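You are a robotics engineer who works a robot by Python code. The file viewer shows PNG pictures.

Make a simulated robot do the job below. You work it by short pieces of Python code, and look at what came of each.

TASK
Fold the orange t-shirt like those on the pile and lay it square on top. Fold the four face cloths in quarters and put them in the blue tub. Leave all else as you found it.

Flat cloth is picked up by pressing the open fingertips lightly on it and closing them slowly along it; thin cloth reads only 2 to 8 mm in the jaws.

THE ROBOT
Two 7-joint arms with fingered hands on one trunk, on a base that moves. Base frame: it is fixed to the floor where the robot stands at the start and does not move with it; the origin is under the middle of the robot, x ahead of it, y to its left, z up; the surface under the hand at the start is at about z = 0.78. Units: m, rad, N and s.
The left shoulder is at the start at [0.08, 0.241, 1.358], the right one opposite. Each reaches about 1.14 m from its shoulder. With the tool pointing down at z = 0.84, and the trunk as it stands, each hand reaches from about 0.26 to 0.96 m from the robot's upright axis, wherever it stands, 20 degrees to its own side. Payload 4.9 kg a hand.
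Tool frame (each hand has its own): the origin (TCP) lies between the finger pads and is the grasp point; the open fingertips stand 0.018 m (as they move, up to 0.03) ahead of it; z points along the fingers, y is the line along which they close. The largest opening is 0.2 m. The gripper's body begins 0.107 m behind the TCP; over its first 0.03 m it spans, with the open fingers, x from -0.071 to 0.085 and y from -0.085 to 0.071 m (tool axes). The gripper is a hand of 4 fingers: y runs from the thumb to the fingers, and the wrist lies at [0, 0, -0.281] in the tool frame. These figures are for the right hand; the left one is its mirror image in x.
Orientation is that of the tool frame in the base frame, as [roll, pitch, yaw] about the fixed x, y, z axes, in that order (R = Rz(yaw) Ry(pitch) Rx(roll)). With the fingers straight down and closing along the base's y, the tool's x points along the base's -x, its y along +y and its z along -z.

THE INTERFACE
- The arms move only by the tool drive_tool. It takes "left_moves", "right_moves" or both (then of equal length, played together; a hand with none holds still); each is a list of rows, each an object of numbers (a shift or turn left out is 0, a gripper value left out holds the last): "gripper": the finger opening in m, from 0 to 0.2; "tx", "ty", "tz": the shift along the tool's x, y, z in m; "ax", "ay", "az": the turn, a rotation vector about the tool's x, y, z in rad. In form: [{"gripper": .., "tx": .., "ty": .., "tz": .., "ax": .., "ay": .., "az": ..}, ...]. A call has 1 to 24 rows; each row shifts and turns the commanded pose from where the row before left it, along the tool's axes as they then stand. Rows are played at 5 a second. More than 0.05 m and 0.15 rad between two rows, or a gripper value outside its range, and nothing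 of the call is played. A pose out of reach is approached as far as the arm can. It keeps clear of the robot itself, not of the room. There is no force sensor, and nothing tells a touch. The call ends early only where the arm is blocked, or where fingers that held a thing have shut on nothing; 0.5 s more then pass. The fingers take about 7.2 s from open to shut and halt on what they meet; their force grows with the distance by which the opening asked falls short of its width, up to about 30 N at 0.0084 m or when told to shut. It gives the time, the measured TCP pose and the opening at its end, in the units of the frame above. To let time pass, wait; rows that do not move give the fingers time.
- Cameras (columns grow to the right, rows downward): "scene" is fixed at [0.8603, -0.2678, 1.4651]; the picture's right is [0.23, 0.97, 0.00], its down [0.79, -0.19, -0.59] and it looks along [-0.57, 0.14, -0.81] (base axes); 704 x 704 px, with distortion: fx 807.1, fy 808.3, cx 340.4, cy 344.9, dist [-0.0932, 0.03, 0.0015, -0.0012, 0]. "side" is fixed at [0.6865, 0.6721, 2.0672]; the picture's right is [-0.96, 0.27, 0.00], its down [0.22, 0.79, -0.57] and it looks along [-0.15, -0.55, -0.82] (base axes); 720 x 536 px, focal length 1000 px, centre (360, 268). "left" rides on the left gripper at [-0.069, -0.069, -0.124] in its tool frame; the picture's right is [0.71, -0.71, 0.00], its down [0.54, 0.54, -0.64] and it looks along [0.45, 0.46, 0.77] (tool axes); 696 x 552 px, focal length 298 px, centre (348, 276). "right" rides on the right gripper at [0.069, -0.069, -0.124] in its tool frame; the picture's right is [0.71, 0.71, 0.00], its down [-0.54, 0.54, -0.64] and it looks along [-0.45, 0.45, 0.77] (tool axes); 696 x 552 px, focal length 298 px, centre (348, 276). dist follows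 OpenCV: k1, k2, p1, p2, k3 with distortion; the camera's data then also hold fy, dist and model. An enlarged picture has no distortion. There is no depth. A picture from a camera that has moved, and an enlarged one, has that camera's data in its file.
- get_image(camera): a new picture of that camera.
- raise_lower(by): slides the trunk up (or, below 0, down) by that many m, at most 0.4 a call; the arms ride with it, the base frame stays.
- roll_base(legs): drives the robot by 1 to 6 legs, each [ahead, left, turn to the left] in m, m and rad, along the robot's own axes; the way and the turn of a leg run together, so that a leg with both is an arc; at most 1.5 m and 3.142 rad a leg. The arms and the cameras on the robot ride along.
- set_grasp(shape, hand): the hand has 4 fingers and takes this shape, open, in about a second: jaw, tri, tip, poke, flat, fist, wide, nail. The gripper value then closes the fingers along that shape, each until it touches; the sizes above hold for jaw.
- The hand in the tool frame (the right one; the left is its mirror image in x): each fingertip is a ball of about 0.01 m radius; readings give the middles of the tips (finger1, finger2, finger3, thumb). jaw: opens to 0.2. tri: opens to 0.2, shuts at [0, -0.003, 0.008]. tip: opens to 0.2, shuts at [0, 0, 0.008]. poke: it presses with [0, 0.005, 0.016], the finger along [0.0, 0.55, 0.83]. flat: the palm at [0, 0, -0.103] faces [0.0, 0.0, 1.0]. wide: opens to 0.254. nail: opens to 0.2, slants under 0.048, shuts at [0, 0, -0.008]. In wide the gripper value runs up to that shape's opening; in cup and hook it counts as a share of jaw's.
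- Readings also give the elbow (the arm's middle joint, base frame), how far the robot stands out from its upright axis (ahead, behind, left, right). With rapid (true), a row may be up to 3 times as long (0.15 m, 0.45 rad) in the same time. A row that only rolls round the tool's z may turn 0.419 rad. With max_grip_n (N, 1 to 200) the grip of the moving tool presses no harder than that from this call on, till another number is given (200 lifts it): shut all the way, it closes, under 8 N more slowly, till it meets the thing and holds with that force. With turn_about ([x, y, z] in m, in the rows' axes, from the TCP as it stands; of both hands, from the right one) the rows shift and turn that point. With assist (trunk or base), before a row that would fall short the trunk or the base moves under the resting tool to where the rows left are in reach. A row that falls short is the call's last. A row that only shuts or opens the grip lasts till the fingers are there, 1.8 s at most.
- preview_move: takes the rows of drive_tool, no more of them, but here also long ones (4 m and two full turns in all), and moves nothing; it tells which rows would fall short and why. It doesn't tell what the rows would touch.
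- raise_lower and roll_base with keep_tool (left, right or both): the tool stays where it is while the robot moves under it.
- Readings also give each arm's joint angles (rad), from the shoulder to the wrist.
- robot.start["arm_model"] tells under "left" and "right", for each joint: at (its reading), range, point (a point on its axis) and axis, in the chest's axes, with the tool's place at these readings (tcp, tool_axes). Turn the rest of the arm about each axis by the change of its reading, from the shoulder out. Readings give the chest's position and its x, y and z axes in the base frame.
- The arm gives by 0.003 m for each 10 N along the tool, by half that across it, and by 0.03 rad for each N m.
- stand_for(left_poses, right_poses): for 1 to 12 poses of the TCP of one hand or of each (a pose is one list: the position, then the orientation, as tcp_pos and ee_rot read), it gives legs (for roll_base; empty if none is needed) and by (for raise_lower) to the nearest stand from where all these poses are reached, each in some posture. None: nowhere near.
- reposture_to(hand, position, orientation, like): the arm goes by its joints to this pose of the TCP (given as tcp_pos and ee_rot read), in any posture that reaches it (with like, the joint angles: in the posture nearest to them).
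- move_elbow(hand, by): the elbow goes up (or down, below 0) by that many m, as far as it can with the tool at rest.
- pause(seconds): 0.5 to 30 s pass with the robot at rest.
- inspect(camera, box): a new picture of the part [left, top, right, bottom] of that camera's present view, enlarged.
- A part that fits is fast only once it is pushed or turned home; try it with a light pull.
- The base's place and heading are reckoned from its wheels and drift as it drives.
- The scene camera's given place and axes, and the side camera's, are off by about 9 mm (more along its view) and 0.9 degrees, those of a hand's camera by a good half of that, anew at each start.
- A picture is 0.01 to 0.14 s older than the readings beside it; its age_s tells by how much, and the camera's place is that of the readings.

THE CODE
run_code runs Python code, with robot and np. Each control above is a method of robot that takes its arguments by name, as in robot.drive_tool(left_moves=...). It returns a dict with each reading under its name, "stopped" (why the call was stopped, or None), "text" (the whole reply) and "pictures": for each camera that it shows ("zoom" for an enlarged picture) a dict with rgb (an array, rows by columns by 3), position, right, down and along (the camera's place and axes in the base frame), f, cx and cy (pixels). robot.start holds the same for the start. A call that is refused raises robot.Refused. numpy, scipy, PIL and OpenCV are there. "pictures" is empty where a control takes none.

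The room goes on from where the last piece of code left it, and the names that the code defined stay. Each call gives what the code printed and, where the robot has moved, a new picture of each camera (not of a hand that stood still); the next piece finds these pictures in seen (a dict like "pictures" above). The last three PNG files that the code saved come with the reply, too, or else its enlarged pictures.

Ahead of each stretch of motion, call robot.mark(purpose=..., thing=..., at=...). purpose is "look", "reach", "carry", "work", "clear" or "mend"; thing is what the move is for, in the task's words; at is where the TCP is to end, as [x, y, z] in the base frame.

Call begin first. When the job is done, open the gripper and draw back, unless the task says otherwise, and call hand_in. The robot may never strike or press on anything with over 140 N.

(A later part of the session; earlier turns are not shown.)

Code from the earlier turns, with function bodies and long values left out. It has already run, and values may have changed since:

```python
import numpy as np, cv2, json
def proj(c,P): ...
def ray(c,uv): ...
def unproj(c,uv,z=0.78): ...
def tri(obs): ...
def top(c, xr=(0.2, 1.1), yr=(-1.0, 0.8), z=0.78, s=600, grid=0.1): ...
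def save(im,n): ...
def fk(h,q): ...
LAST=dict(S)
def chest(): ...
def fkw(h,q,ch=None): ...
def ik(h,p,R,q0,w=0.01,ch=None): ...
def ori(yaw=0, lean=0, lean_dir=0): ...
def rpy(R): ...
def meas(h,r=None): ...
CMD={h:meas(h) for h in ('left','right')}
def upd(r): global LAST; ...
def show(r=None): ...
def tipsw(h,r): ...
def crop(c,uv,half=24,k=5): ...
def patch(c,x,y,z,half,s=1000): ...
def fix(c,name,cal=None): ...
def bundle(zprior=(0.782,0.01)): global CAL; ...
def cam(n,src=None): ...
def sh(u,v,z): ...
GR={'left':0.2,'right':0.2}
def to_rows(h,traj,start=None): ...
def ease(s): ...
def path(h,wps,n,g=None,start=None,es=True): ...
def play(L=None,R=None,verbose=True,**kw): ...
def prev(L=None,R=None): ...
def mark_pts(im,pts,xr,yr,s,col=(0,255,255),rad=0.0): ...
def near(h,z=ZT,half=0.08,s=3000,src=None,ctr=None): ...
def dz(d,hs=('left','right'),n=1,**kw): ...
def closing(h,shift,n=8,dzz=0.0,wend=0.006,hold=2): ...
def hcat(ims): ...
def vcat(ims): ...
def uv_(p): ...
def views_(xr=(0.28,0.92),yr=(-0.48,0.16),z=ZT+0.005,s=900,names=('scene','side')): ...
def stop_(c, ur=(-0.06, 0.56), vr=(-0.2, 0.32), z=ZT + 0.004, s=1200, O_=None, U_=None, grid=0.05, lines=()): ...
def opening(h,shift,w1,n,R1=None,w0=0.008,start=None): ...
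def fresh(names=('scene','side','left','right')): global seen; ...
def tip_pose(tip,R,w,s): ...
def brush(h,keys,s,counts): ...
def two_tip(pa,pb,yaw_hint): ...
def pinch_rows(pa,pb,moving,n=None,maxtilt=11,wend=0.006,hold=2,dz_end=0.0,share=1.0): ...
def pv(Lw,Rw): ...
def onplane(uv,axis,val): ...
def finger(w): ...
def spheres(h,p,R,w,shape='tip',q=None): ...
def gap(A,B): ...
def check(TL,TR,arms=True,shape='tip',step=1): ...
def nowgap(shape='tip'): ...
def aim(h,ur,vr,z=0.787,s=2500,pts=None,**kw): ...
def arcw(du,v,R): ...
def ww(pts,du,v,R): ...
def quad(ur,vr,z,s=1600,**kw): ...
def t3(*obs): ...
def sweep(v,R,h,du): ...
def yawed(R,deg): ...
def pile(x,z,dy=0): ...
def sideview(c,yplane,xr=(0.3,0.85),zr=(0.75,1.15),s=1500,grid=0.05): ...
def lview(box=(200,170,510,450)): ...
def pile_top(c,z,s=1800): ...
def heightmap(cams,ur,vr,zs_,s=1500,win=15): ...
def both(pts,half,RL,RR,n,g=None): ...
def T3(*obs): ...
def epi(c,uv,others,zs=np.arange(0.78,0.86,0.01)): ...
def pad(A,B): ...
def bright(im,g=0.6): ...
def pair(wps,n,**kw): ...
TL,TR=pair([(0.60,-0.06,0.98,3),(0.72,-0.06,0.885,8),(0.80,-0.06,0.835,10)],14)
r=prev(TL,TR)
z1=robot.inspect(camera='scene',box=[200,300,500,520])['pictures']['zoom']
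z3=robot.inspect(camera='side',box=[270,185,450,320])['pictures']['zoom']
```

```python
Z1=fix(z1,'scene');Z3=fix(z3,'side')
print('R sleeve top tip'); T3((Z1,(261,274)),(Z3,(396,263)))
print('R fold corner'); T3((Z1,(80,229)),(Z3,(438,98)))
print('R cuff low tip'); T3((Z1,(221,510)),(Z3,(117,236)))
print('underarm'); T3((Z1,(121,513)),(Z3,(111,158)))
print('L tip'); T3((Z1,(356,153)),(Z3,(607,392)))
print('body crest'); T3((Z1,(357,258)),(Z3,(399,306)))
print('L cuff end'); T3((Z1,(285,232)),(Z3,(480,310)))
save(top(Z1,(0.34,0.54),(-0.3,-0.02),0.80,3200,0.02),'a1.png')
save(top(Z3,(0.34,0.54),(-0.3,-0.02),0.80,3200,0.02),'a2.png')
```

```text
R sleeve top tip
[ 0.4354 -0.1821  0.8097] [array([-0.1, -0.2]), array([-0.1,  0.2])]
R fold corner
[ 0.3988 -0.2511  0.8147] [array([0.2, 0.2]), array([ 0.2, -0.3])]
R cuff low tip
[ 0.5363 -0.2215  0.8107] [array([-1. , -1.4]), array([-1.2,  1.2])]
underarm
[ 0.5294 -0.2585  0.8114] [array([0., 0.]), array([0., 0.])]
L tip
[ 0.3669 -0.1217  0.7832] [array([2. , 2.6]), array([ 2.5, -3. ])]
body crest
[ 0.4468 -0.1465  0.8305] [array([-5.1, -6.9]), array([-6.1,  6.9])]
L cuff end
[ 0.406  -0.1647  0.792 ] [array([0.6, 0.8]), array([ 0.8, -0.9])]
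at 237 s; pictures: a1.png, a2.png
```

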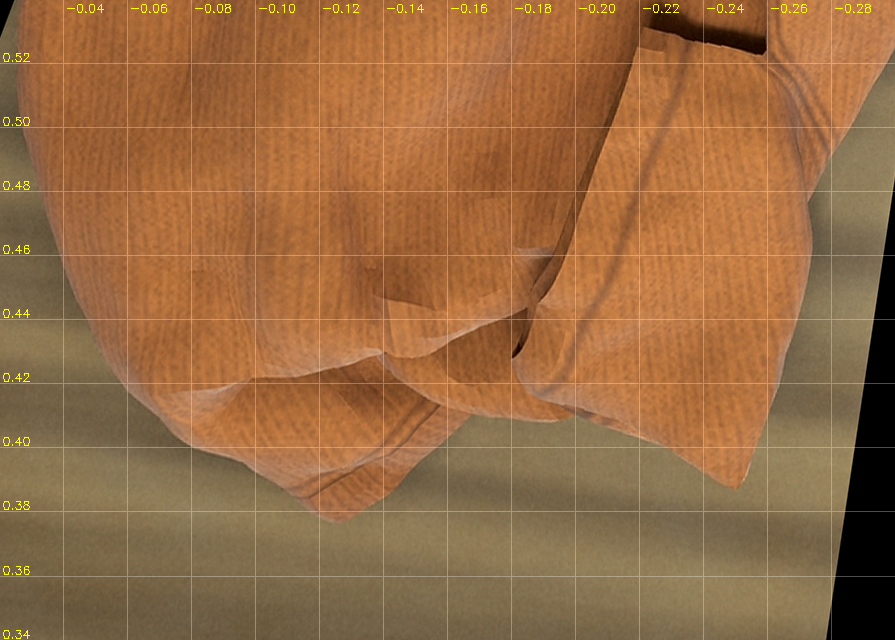

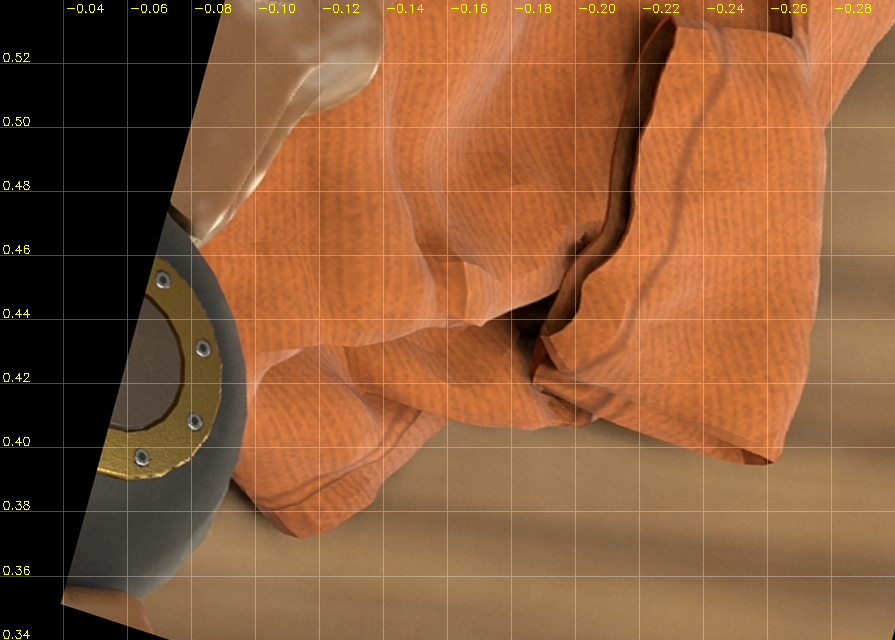

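```python
pl,Rl=CMD['left']; pr,Rr=CMD['right']
OL=opening('left',[0.005,0,-0.012],0.036,5,R1=ori(90,5,0)); OR=opening('right',[0.005,-0.008,-0.012],0.036,5,R1=ori(0,3,0))
GR0=dict(GR)
RLs=ori(70); pLs=np.array([0.421,-0.222,0.865])
n=14
TL=OL+path('left',[([0.78,-0.075,0.885],ori(88,3,0)),([0.56,-0.12,0.90],ori(78)),(pLs,RLs)],n,start=OL[-1][:2])
TR=OR+path('right',[([0.80,-0.355,0.875],ori(0)),([0.765,-0.29,0.885],ori(0))],n,start=OR[-1][:2])
g_=check(TL,TR,step=2); r=prev(TL,TR)
if 'every row' in r['text'] and g_>20:
    robot.mark(purpose='mend',thing='orange t-shirt, let the hem go and reach for the right sleeve',at=list(map(float,pLs)))
    play(TL,TR)
    save(near('left',z=0.81,half=0.11,s=3200),'a1.png'); save(near('right',z=0.787,half=0.11,s=3200),'a2.png')
```

```text
gaps mm [53, 52, 52, 51, 70, 98, 115, 154, 126, 122] q {'left': array([-0.0656,  1.3166, -1.8225,  1.7582,  1.268 , -1.3805, -1.6051]), 'right': array([ 0.7552,  1.3776, -1.7691,  1.398 ,  1.4099, -1.3442, -0.8905])}
every row is in reach
left fingertips at the last pose, as now bent (base frame): [[0.46, -0.114, 0.86], [0.414, -0.221, 0.864], [0.381, -0.332, 0.86], [0.432, -0.227, 0.861]]
right fingertips at the last pose, as now bent (base frame): [[0.638, -0.289, 0.883], [0.765, -0.28, 0.884], [0.881, -0.287, 0.879], [0.765, -0.299, 0.881]]
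Traceback (most recent call last):
  File "code105", line 12, in <module>
    play(TL,TR)
    ~~~~^^^^^^^
  File "code14", line 33, in play
    assert np.linalg.norm([rw['tx'],rw['ty'],rw['tz']])<=0.05 and np.linalg.norm([rw['ax'],rw['ay'],rw['az']])<=0.15,(h,rw)
           ^^^^^^^^^^^^^^^^^^^^^^^^^^^^^^^^^^^^^^^^^^^^^^^^^^^^^^^^^^^^^^^^^^^^^^^^^^^^^^^^^^^^^^^^^^^^^^^^^^^^^^^^^
AssertionError: ('left', {'tx': 0.01760785910991173, 'ty': 0.04718552730011129, 'tz': -0.0029966730429372194, 'ax': -0.010004728885546932, 'ay': 0.0012284262431644898, 'az': 0.03354924568976456})
at 237 s; pictures: scene, side
```

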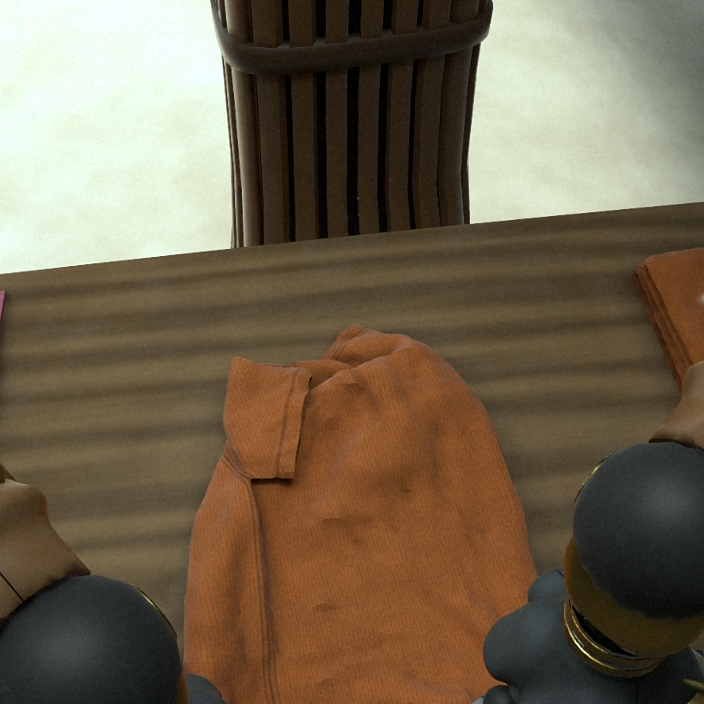

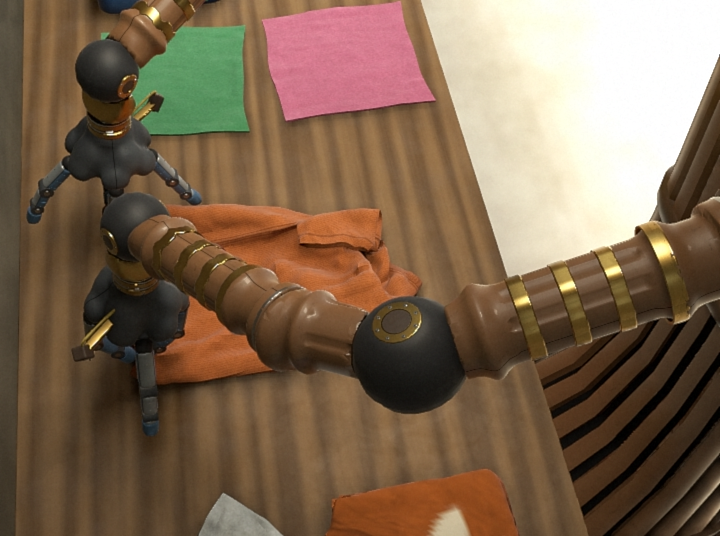

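```python
n=17
TL=OL+path('left',[([0.78,-0.075,0.885],ori(88,3,0)),([0.56,-0.12,0.90],ori(78)),(pLs,RLs)],n,start=OL[-1][:2])
TR=OR+path('right',[([0.80,-0.355,0.875],ori(0)),([0.765,-0.29,0.885],ori(0))],n,start=OR[-1][:2])
robot.mark(purpose='mend',thing='orange t-shirt, let the hem go and reach for the right sleeve',at=list(map(float,pLs)))
play(TL,TR)
save(near('left',z=0.81,half=0.11,s=3200),'a1.png'); save(near('right',z=0.787,half=0.11,s=3200),'a2.png')
```

```text
t 242.3 stopped None
left [ 0.42   -0.2228  0.8664] err [-1.  -0.8  1.4] rot [0.  0.1 0.4] grip 0.036 q [-0.068, 1.332, -1.831, 1.766, 1.279, -1.372, -1.588]
right [ 0.7654 -0.2881  0.8842] err [ 0.4  1.9 -0.8] rot [-0.2  0.2  0.4] grip 0.0375 q [0.749, 1.388, -1.78, 1.401, 1.417, -1.34, -0.887]
left tips [[-0.1459, 0.0, -0.0135], [0.0002, 0.028, 0.0077], [0.145, 0.0004, -0.0137], [0.0, -0.0281, 0.0085]]
right tips [[0.1456, 0.0, -0.0136], [-0.0003, 0.0282, 0.0079], [-0.1453, 0.0001, -0.0124], [-0.0002, -0.0287, 0.0083]]
at 242 s; pictures: scene, right, left, side, a1.png, a2.png
```

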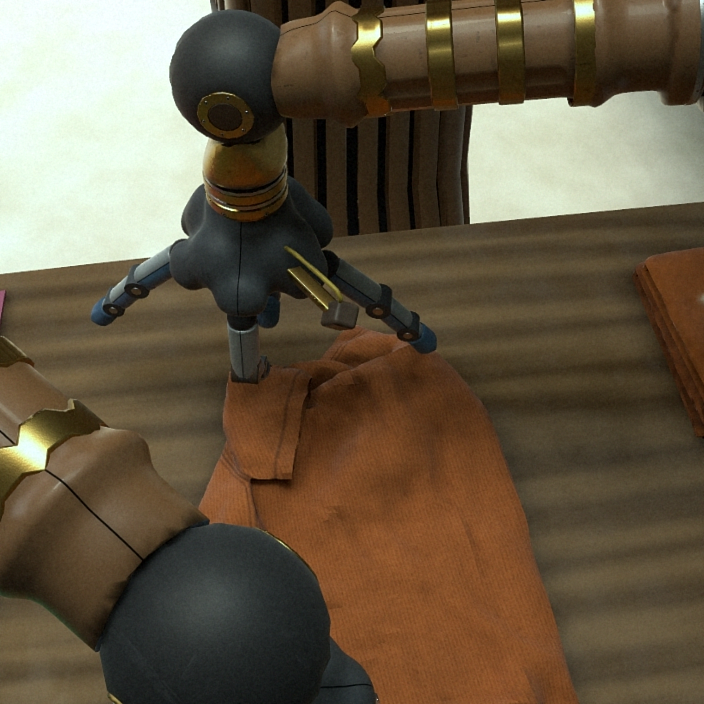

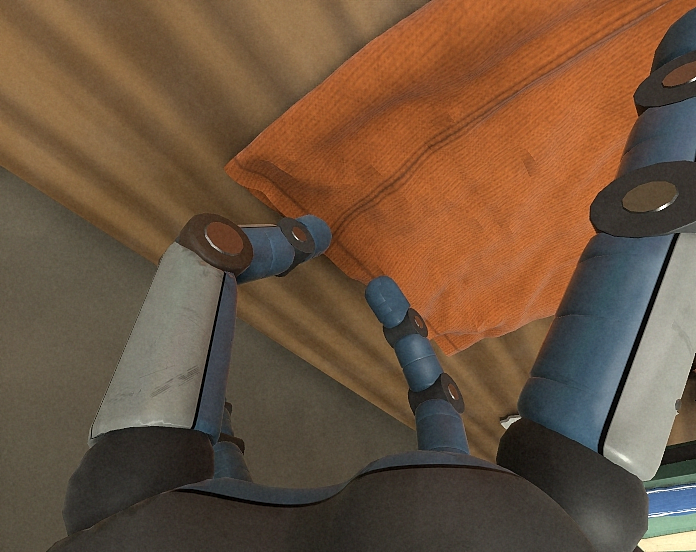

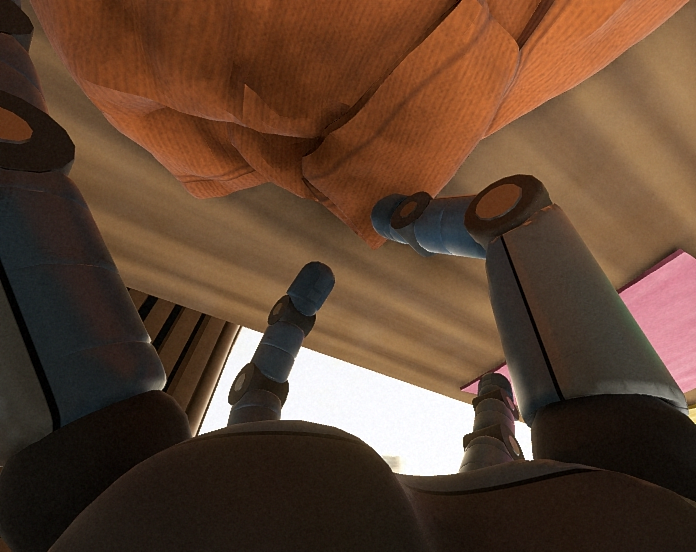

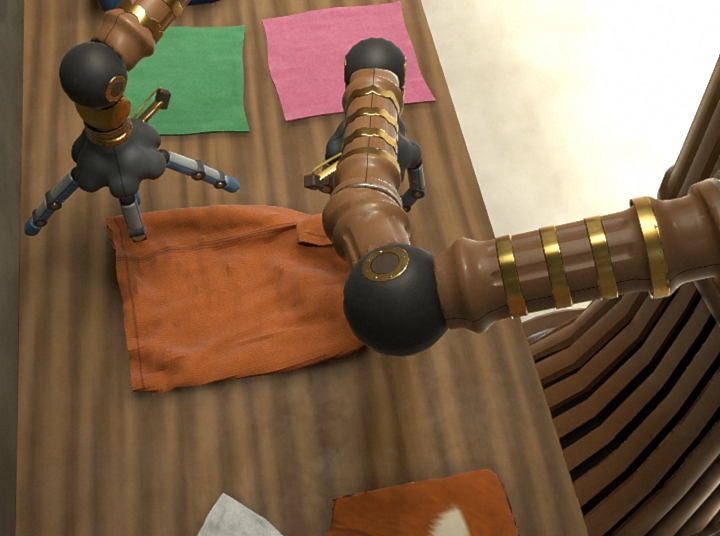

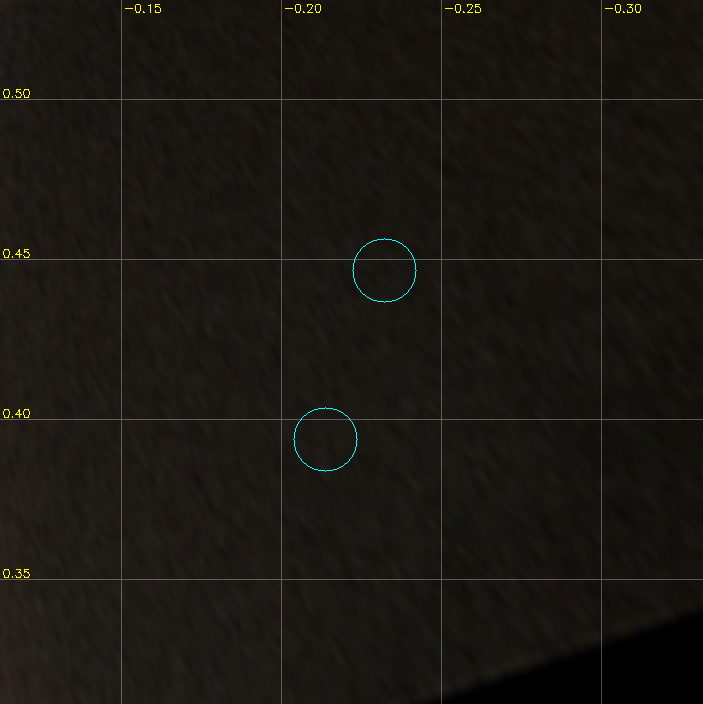

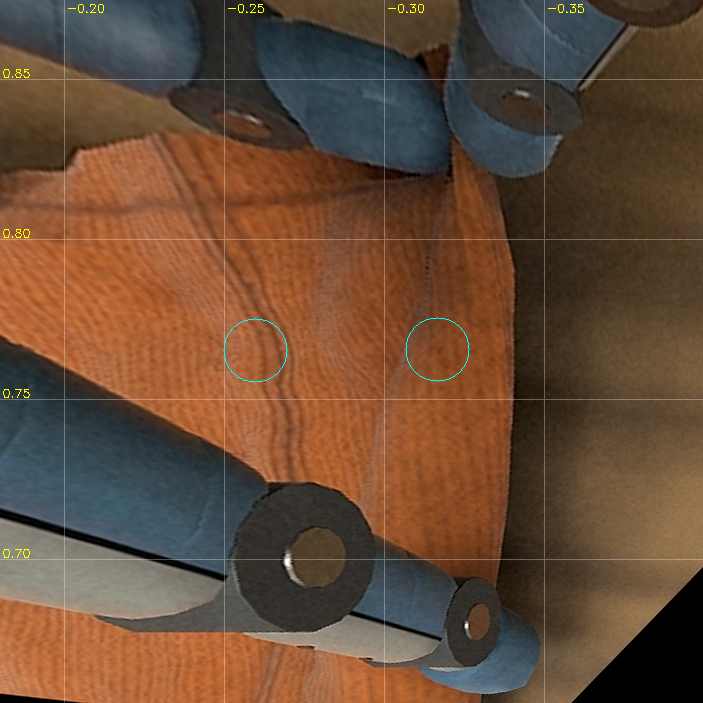

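```python
save(near('left',z=0.81,half=0.13,s=2700),'a1.png'); save(near('right',z=0.787,half=0.11,s=3200),'a2.png')
z4=robot.inspect(camera='left',box=[100,40,420,280])['pictures']['zoom']; save(bright(z4['rgb'],0.8),'a3.png')
```

```text
at 242 s; pictures: a1.png, a2.png, a3.png
```

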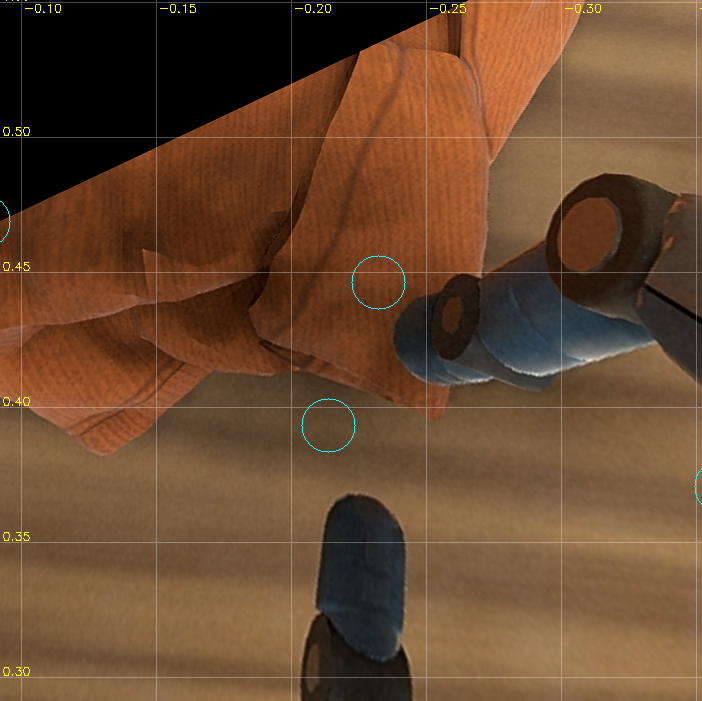

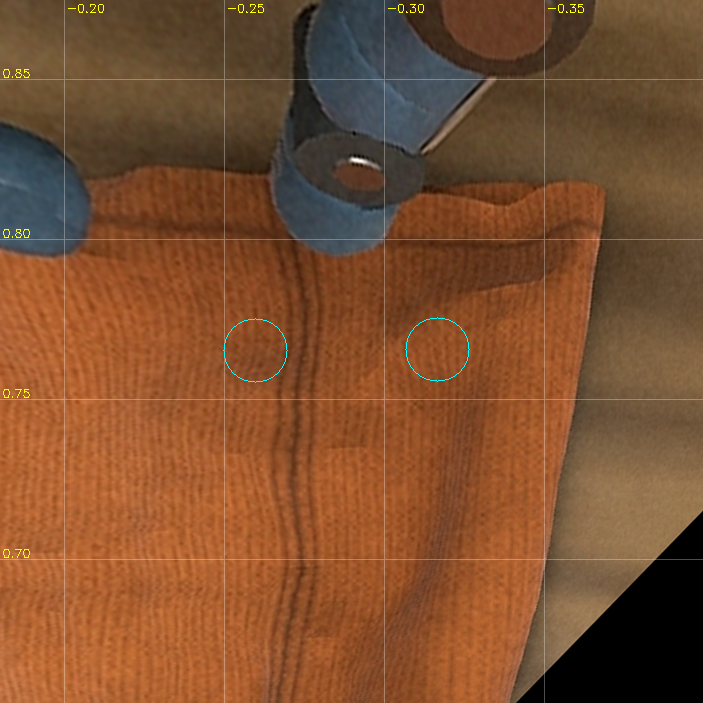

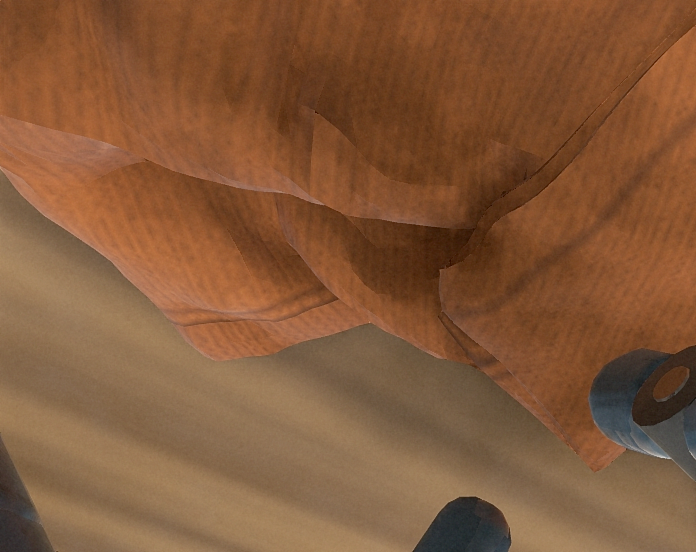

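```python
pl=np.array([0.420,-0.226,0.8185])
TL=path('left',[(pl,RLs)],4)
robot.mark(purpose='mend',thing='orange t-shirt, pinch the right sleeve',at=list(map(float,pl)))
play(TL,None,verbose=False)
TL=closing('left',[0.008,-0.003,0],n=7)
TL=TL+path('left',[([0.435,-0.225,0.87],ori(74)),([0.455,-0.21,0.98],ori(88))],8,start=TL[-1][:2])
check(TL,None,step=3)
play(TL,None)
```

```text
gaps mm [124, 123, 122, 121, 124, 142, 138] q {'left': array([-0.0055,  1.4366, -1.6714,  1.8191,  1.4151, -1.5077, -1.34  ]), 'right': array([ 0.7532,  1.3864, -1.7773,  1.398 ,  1.42  , -1.3377, -0.8891])}
t 248.3 stopped None
left [ 0.4543 -0.21    0.9816] err [-0.7  0.   1.6] rot [-0.3  0.1  0.2] grip 0.0 q [0.0, 1.442, -1.676, 1.833, 1.417, -1.499, -1.328]
right [ 0.7653 -0.2882  0.8843] err [ 0.3  1.8 -0.7] rot [-0.2  0.2  0.4] grip 0.0375 q [0.749, 1.388, -1.778, 1.4, 1.419, -1.34, -0.887]
left tips [[-0.1413, -0.0007, -0.009], [-0.0006, 0.0096, 0.0099], [0.1423, -0.0008, -0.0101], [-0.0006, -0.0075, 0.0088]]
at 248 s; pictures: scene, left, side
```

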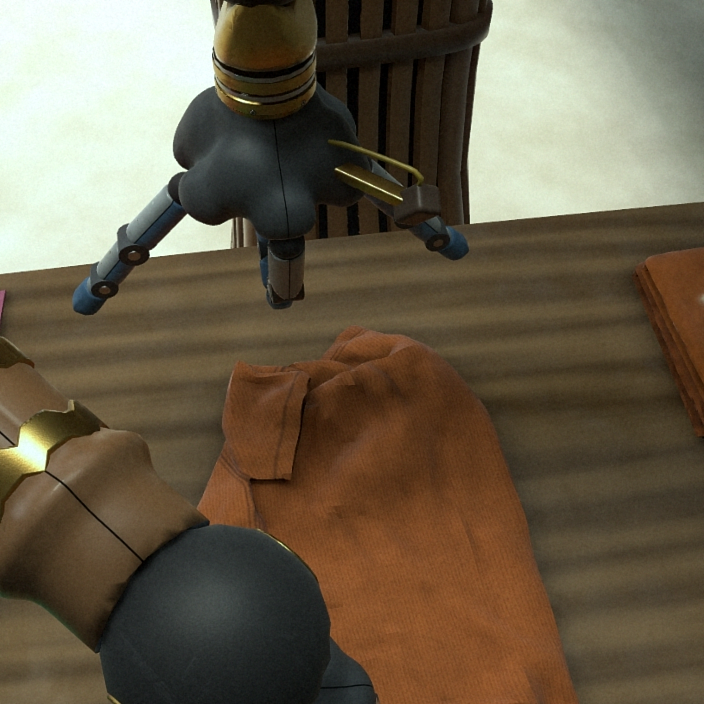

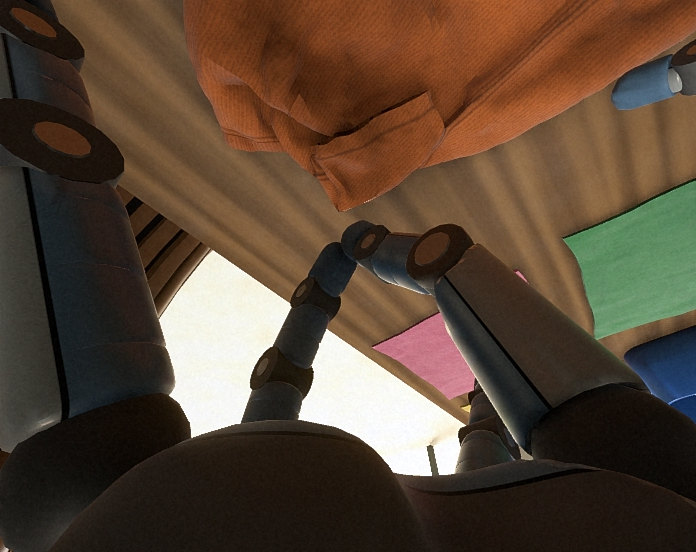

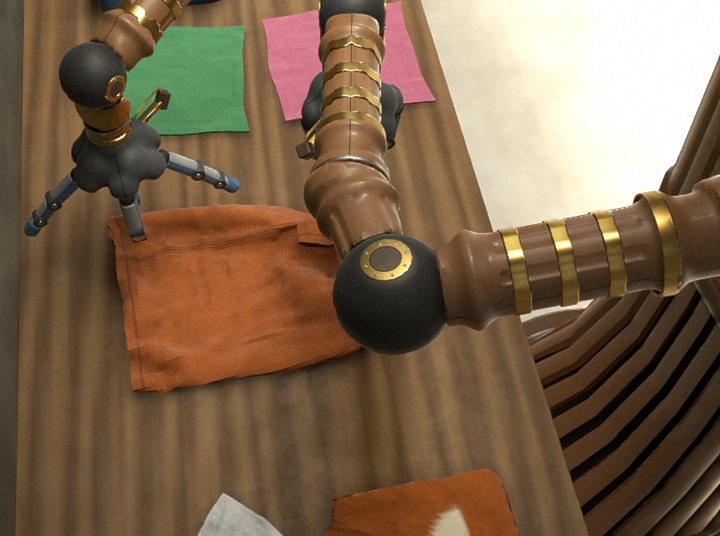

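```python
z1=robot.inspect(camera='scene',box=[210,330,370,490])['pictures']['zoom']
z4=robot.inspect(camera='left',box=[270,75,450,225])['pictures']['zoom']
Z1=fix(z1,'scene'); Z4=fix(z4,'left')
save(hcat([bright(z1['rgb'],0.8),bright(z4['rgb'],0.7)]),'a1.png')
save(hcat([bright(top(c,(0.36,0.54),(-0.3,-0.14),0.805,4000,0.02),0.8) for c in (Z1,Z4)]),'a2.png')
```

```text
at 248 s; pictures: a1.png, a2.png
```

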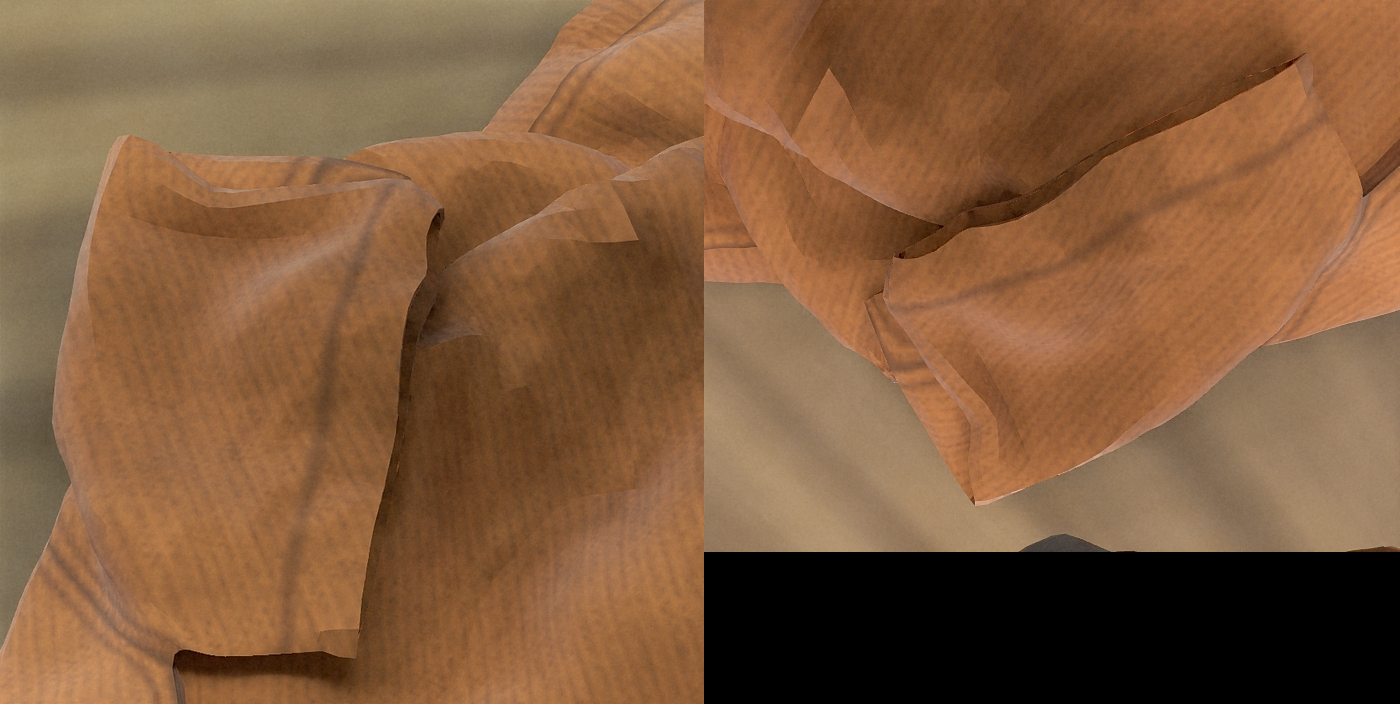

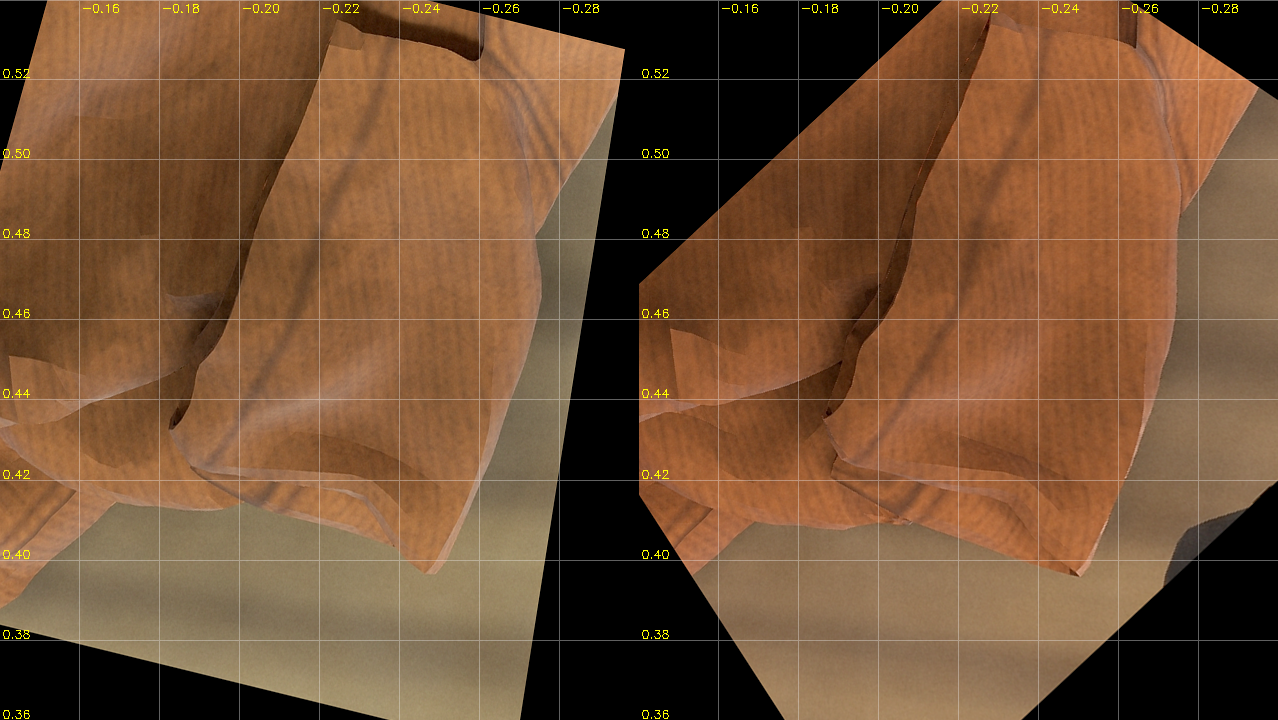

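```python
def held(h): return LAST[h+'_grip_width']>0.007
pb=np.array([0.384,-0.221,0.789]); pa=np.array([0.438,-0.2405,0.7925])   # finger2 outside, thumb inside
p0,R0,w0=two_tip(pa,pb,0)
TL=path('left',[(p0+[0.003,0,0.05],R0),(p0,R0)],9,g=w0)
robot.mark(purpose='mend',thing='orange t-shirt, pinch the right sleeve',at=list(map(float,p0)))
TL=TL+pinch_rows(pa,pb,'b',n=8)
play(TL,None)
if held('left'):
    TL=path('left',[([0.435,-0.232,0.87],ori(74)),([0.455,-0.215,0.99],ori(88))],8)
    play(TL,None)
```

```text
t 253.1 stopped None
left [ 0.4245 -0.2365  0.8011] err [-0.4 -0.7  2.4] rot [-0.  -0.1  0.1] grip 0.0121 q [-0.112, 1.269, -1.932, 1.731, 1.054, -1.286, -1.494]
right [ 0.7655 -0.2883  0.8849] err [ 0.5  1.7 -0.1] rot [-0.2  0.2  0.4] grip 0.0375 q [0.747, 1.388, -1.78, 1.4, 1.417, -1.34, -0.888]
left tips [[-0.1174, -0.0006, 0.0056], [-0.0003, 0.0104, 0.0052], [0.1181, -0.0007, 0.006], [-0.0003, -0.01, 0.0048]]
t 255.3 stopped None
left [ 0.4552 -0.2146  0.992 ] err [0.2 0.4 2. ] rot [ 0.   0.1 -0. ] grip 0.0118 q [-0.012, 1.454, -1.66, 1.82, 1.435, -1.513, -1.335]
right [ 0.7655 -0.2883  0.8848] err [ 0.5  1.7 -0.2] rot [-0.2  0.2  0.4] grip 0.0375 q [0.749, 1.388, -1.778, 1.401, 1.419, -1.34, -0.887]
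left tips [[-0.1154, 0.0002, 0.0064], [-0.0003, 0.0104, 0.0052], [0.1152, -0.0002, 0.0061], [-0.0003, -0.01, 0.0048]]
at 255 s; pictures: scene, left, side
```

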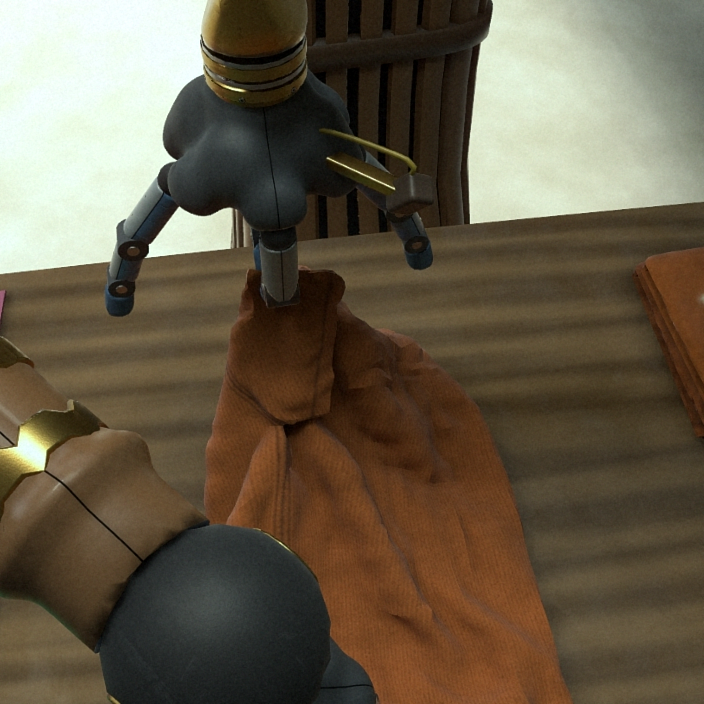

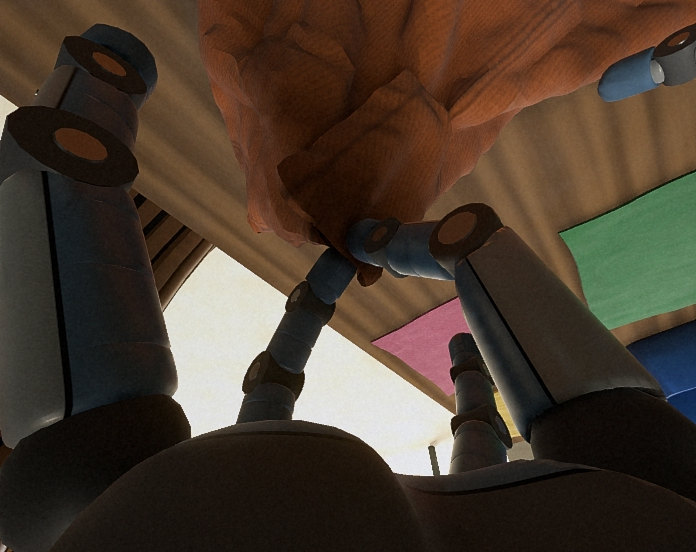

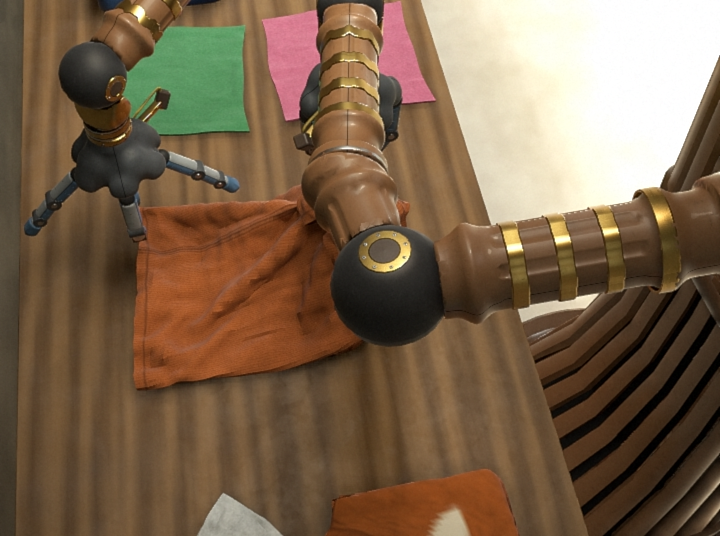

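```python
fresh(('right',))
z5=robot.inspect(camera='right',box=[260,40,620,340])['pictures']['zoom']; Z5=fix(z5,'right')
z3=robot.inspect(camera='side',box=[120,185,320,335])['pictures']['zoom']; Z3=fix(z3,'side')
save(z5['rgb'],'a1.png'); save(z3['rgb'],'a2.png')
save(hcat([top(c,(0.6,0.84),(-0.39,-0.19),0.787,3000,0.02) for c in (cam('right'),Z3)]),'a3.png')
```

```text
at 256 s; pictures: a1.png, a2.png, a3.png
```

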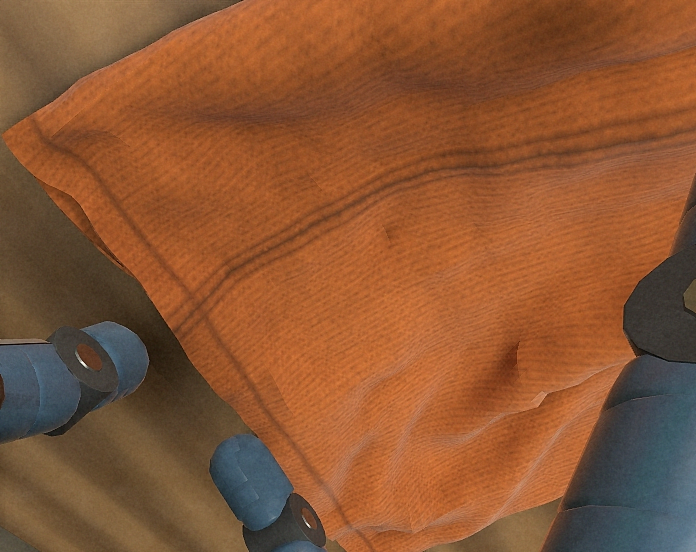

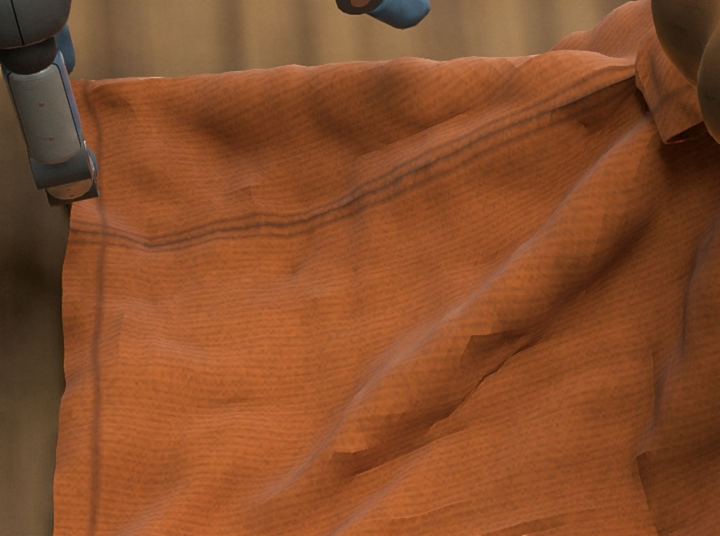

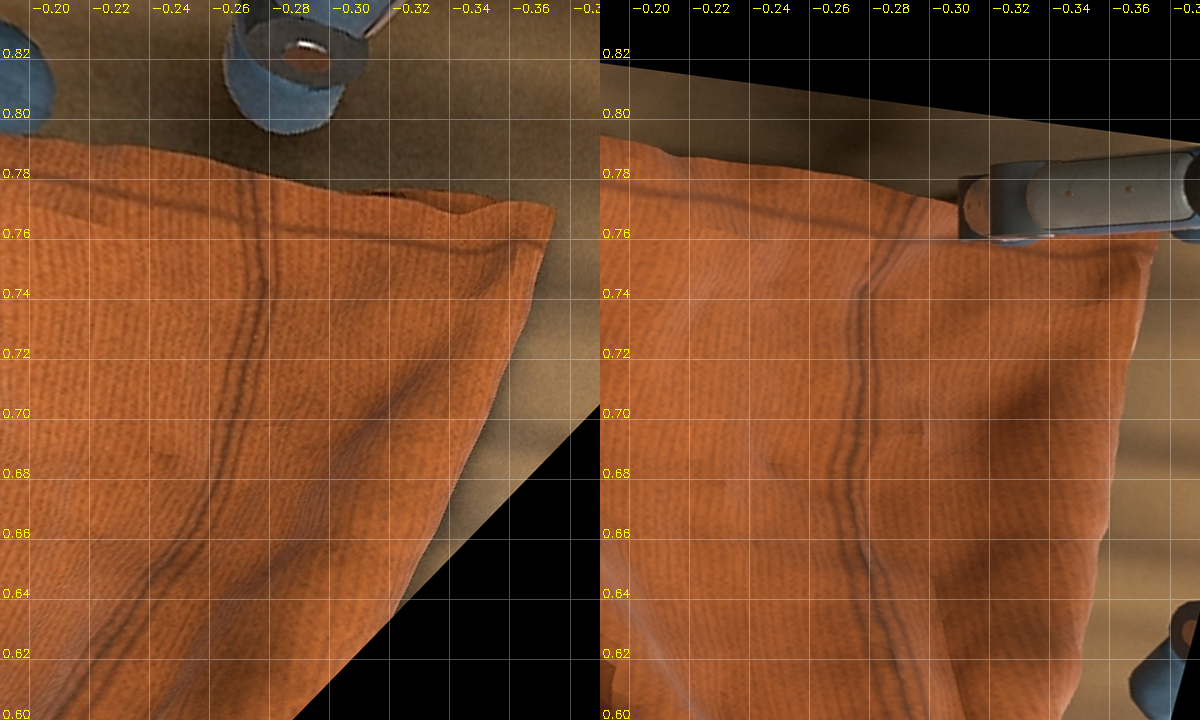

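```python
T3((Z5,(182,335)),(Z3,(70,237)))
T3((Z5,(201,311)),(Z3,(103,240)))
T3((Z5,(236,270)),(Z3,(150,244)))
T3((Z5,(445,160)),(Z3,(300,222)))
T3((Z5,(36,124)),(Z3,(88,82)))
z6=robot.inspect(camera='right',box=[265,110,385,240])['pictures']['zoom']
save(bright(z6['rgb'],0.7),'a1.png')
z7=robot.inspect(camera='side',box=[110,200,190,300])['pictures']['zoom']
save(bright(z7['rgb'],0.7),'a2.png')
```

```text
[ 0.7736 -0.2775  0.8048] [array([-0.3,  0.1]), array([0.3, 0.2])]
[ 0.7615 -0.2773  0.7984] [array([ 1.4, -1. ]), array([-1.8, -0.1])]
[ 0.742  -0.277   0.7884] [array([-0., -0.]), array([0. , 0.1])]
[ 0.6693 -0.2622  0.8033] [array([-21.2,  19.1]), array([18.2, -6.8])]
[ 0.7554 -0.3682  0.7937] [array([ 1.9, -1.4]), array([-1.9, -0.2])]
at 256 s; pictures: a1.png, a2.png
```

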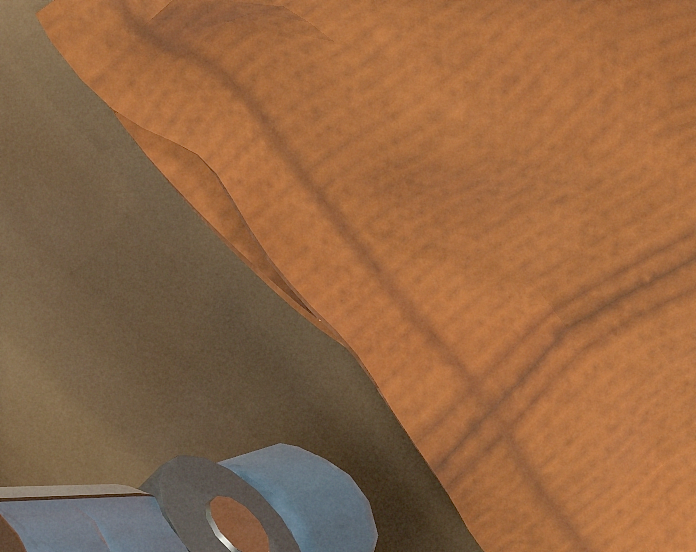

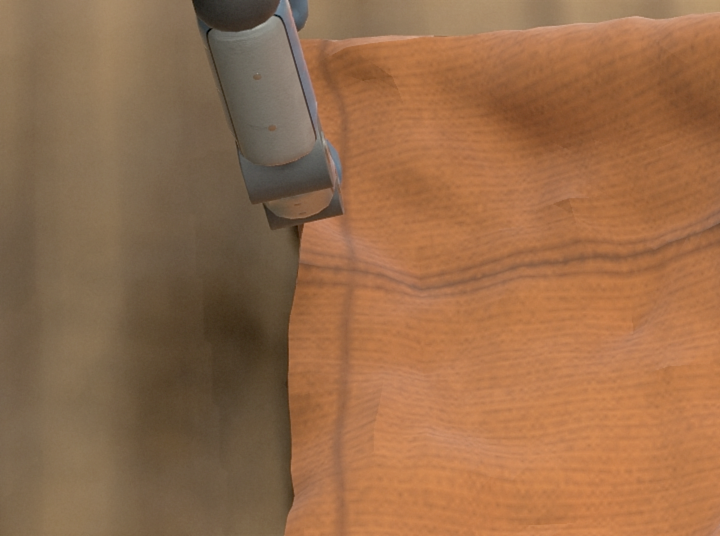

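```python
TR=path('right',[([0.770,-0.278,0.845],ori(88))],14)
g_=check(None,TR,step=3); r=prev(None,TR)
print([round(np.linalg.norm([a['ax'],a['ay'],a['az']]),3) for a in to_rows('right',TR)])
```

```text
gaps mm [130, 127, 123, 118, 115, 114] q {'left': array([-0.0169,  1.4526, -1.6618,  1.8115,  1.4334, -1.512 , -1.3384]), 'right': array([ 0.7002,  1.3795, -1.8576,  1.332 ,  1.4448, -1.2494, -2.4267])}
every row is in reach
right fingertips at the last pose, as now bent (base frame): [[0.766, -0.422, 0.859], [0.742, -0.276, 0.837], [0.774, -0.132, 0.858], [0.798, -0.277, 0.837]]
[np.float64(0.057), np.float64(0.081), np.float64(0.102), np.float64(0.118), np.float64(0.13), np.float64(0.138), np.float64(0.142), np.float64(0.142), np.float64(0.138), np.float64(0.13), np.float64(0.118), np.float64(0.102), np.float64(0.081), np.float64(0.057)]
at 256 s; pictures: scene, side
```

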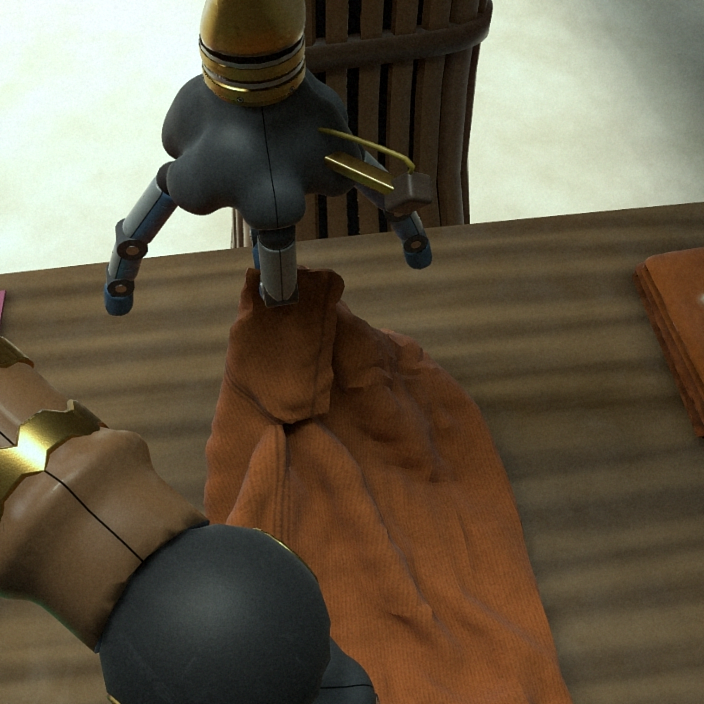

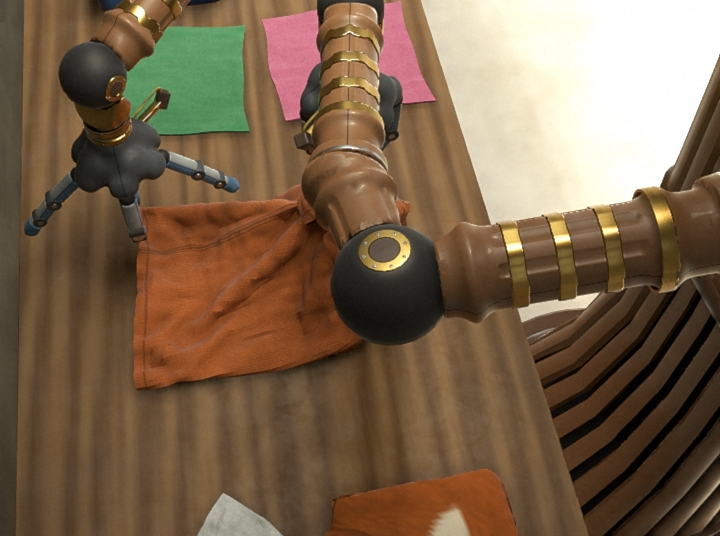

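```python
robot.mark(purpose='mend',thing='orange t-shirt, reach for the side seam at the hem',at=[0.755,-0.277,0.80])
play(None,TR)
fresh(('right',))
save(robot.inspect(camera='right',box=[250,120,470,320])['pictures']['zoom']['rgb'],'a1.png')
save(near('right',z=0.79,half=0.07,s=4500),'a2.png')
```

```text
t 259.0 stopped None
left [ 0.4543 -0.2151  0.992 ] err [-0.7 -0.1  2. ] rot [ 0.1  0.1 -0.1] grip 0.0118 q [-0.014, 1.452, -1.662, 1.82, 1.433, -1.513, -1.333]
right [ 0.7708 -0.2761  0.8454] err [0.8 1.9 0.4] rot [0.1 0.2 0.3] grip 0.0375 q [0.695, 1.382, -1.862, 1.333, 1.449, -1.248, -2.428]
right tips [[0.1456, 0.0, -0.0136], [-0.0003, 0.0282, 0.0079], [-0.1453, 0.0001, -0.0124], [-0.0002, -0.0287, 0.0083]]
at 259 s; pictures: scene, right, side, a1.png, a2.png
```

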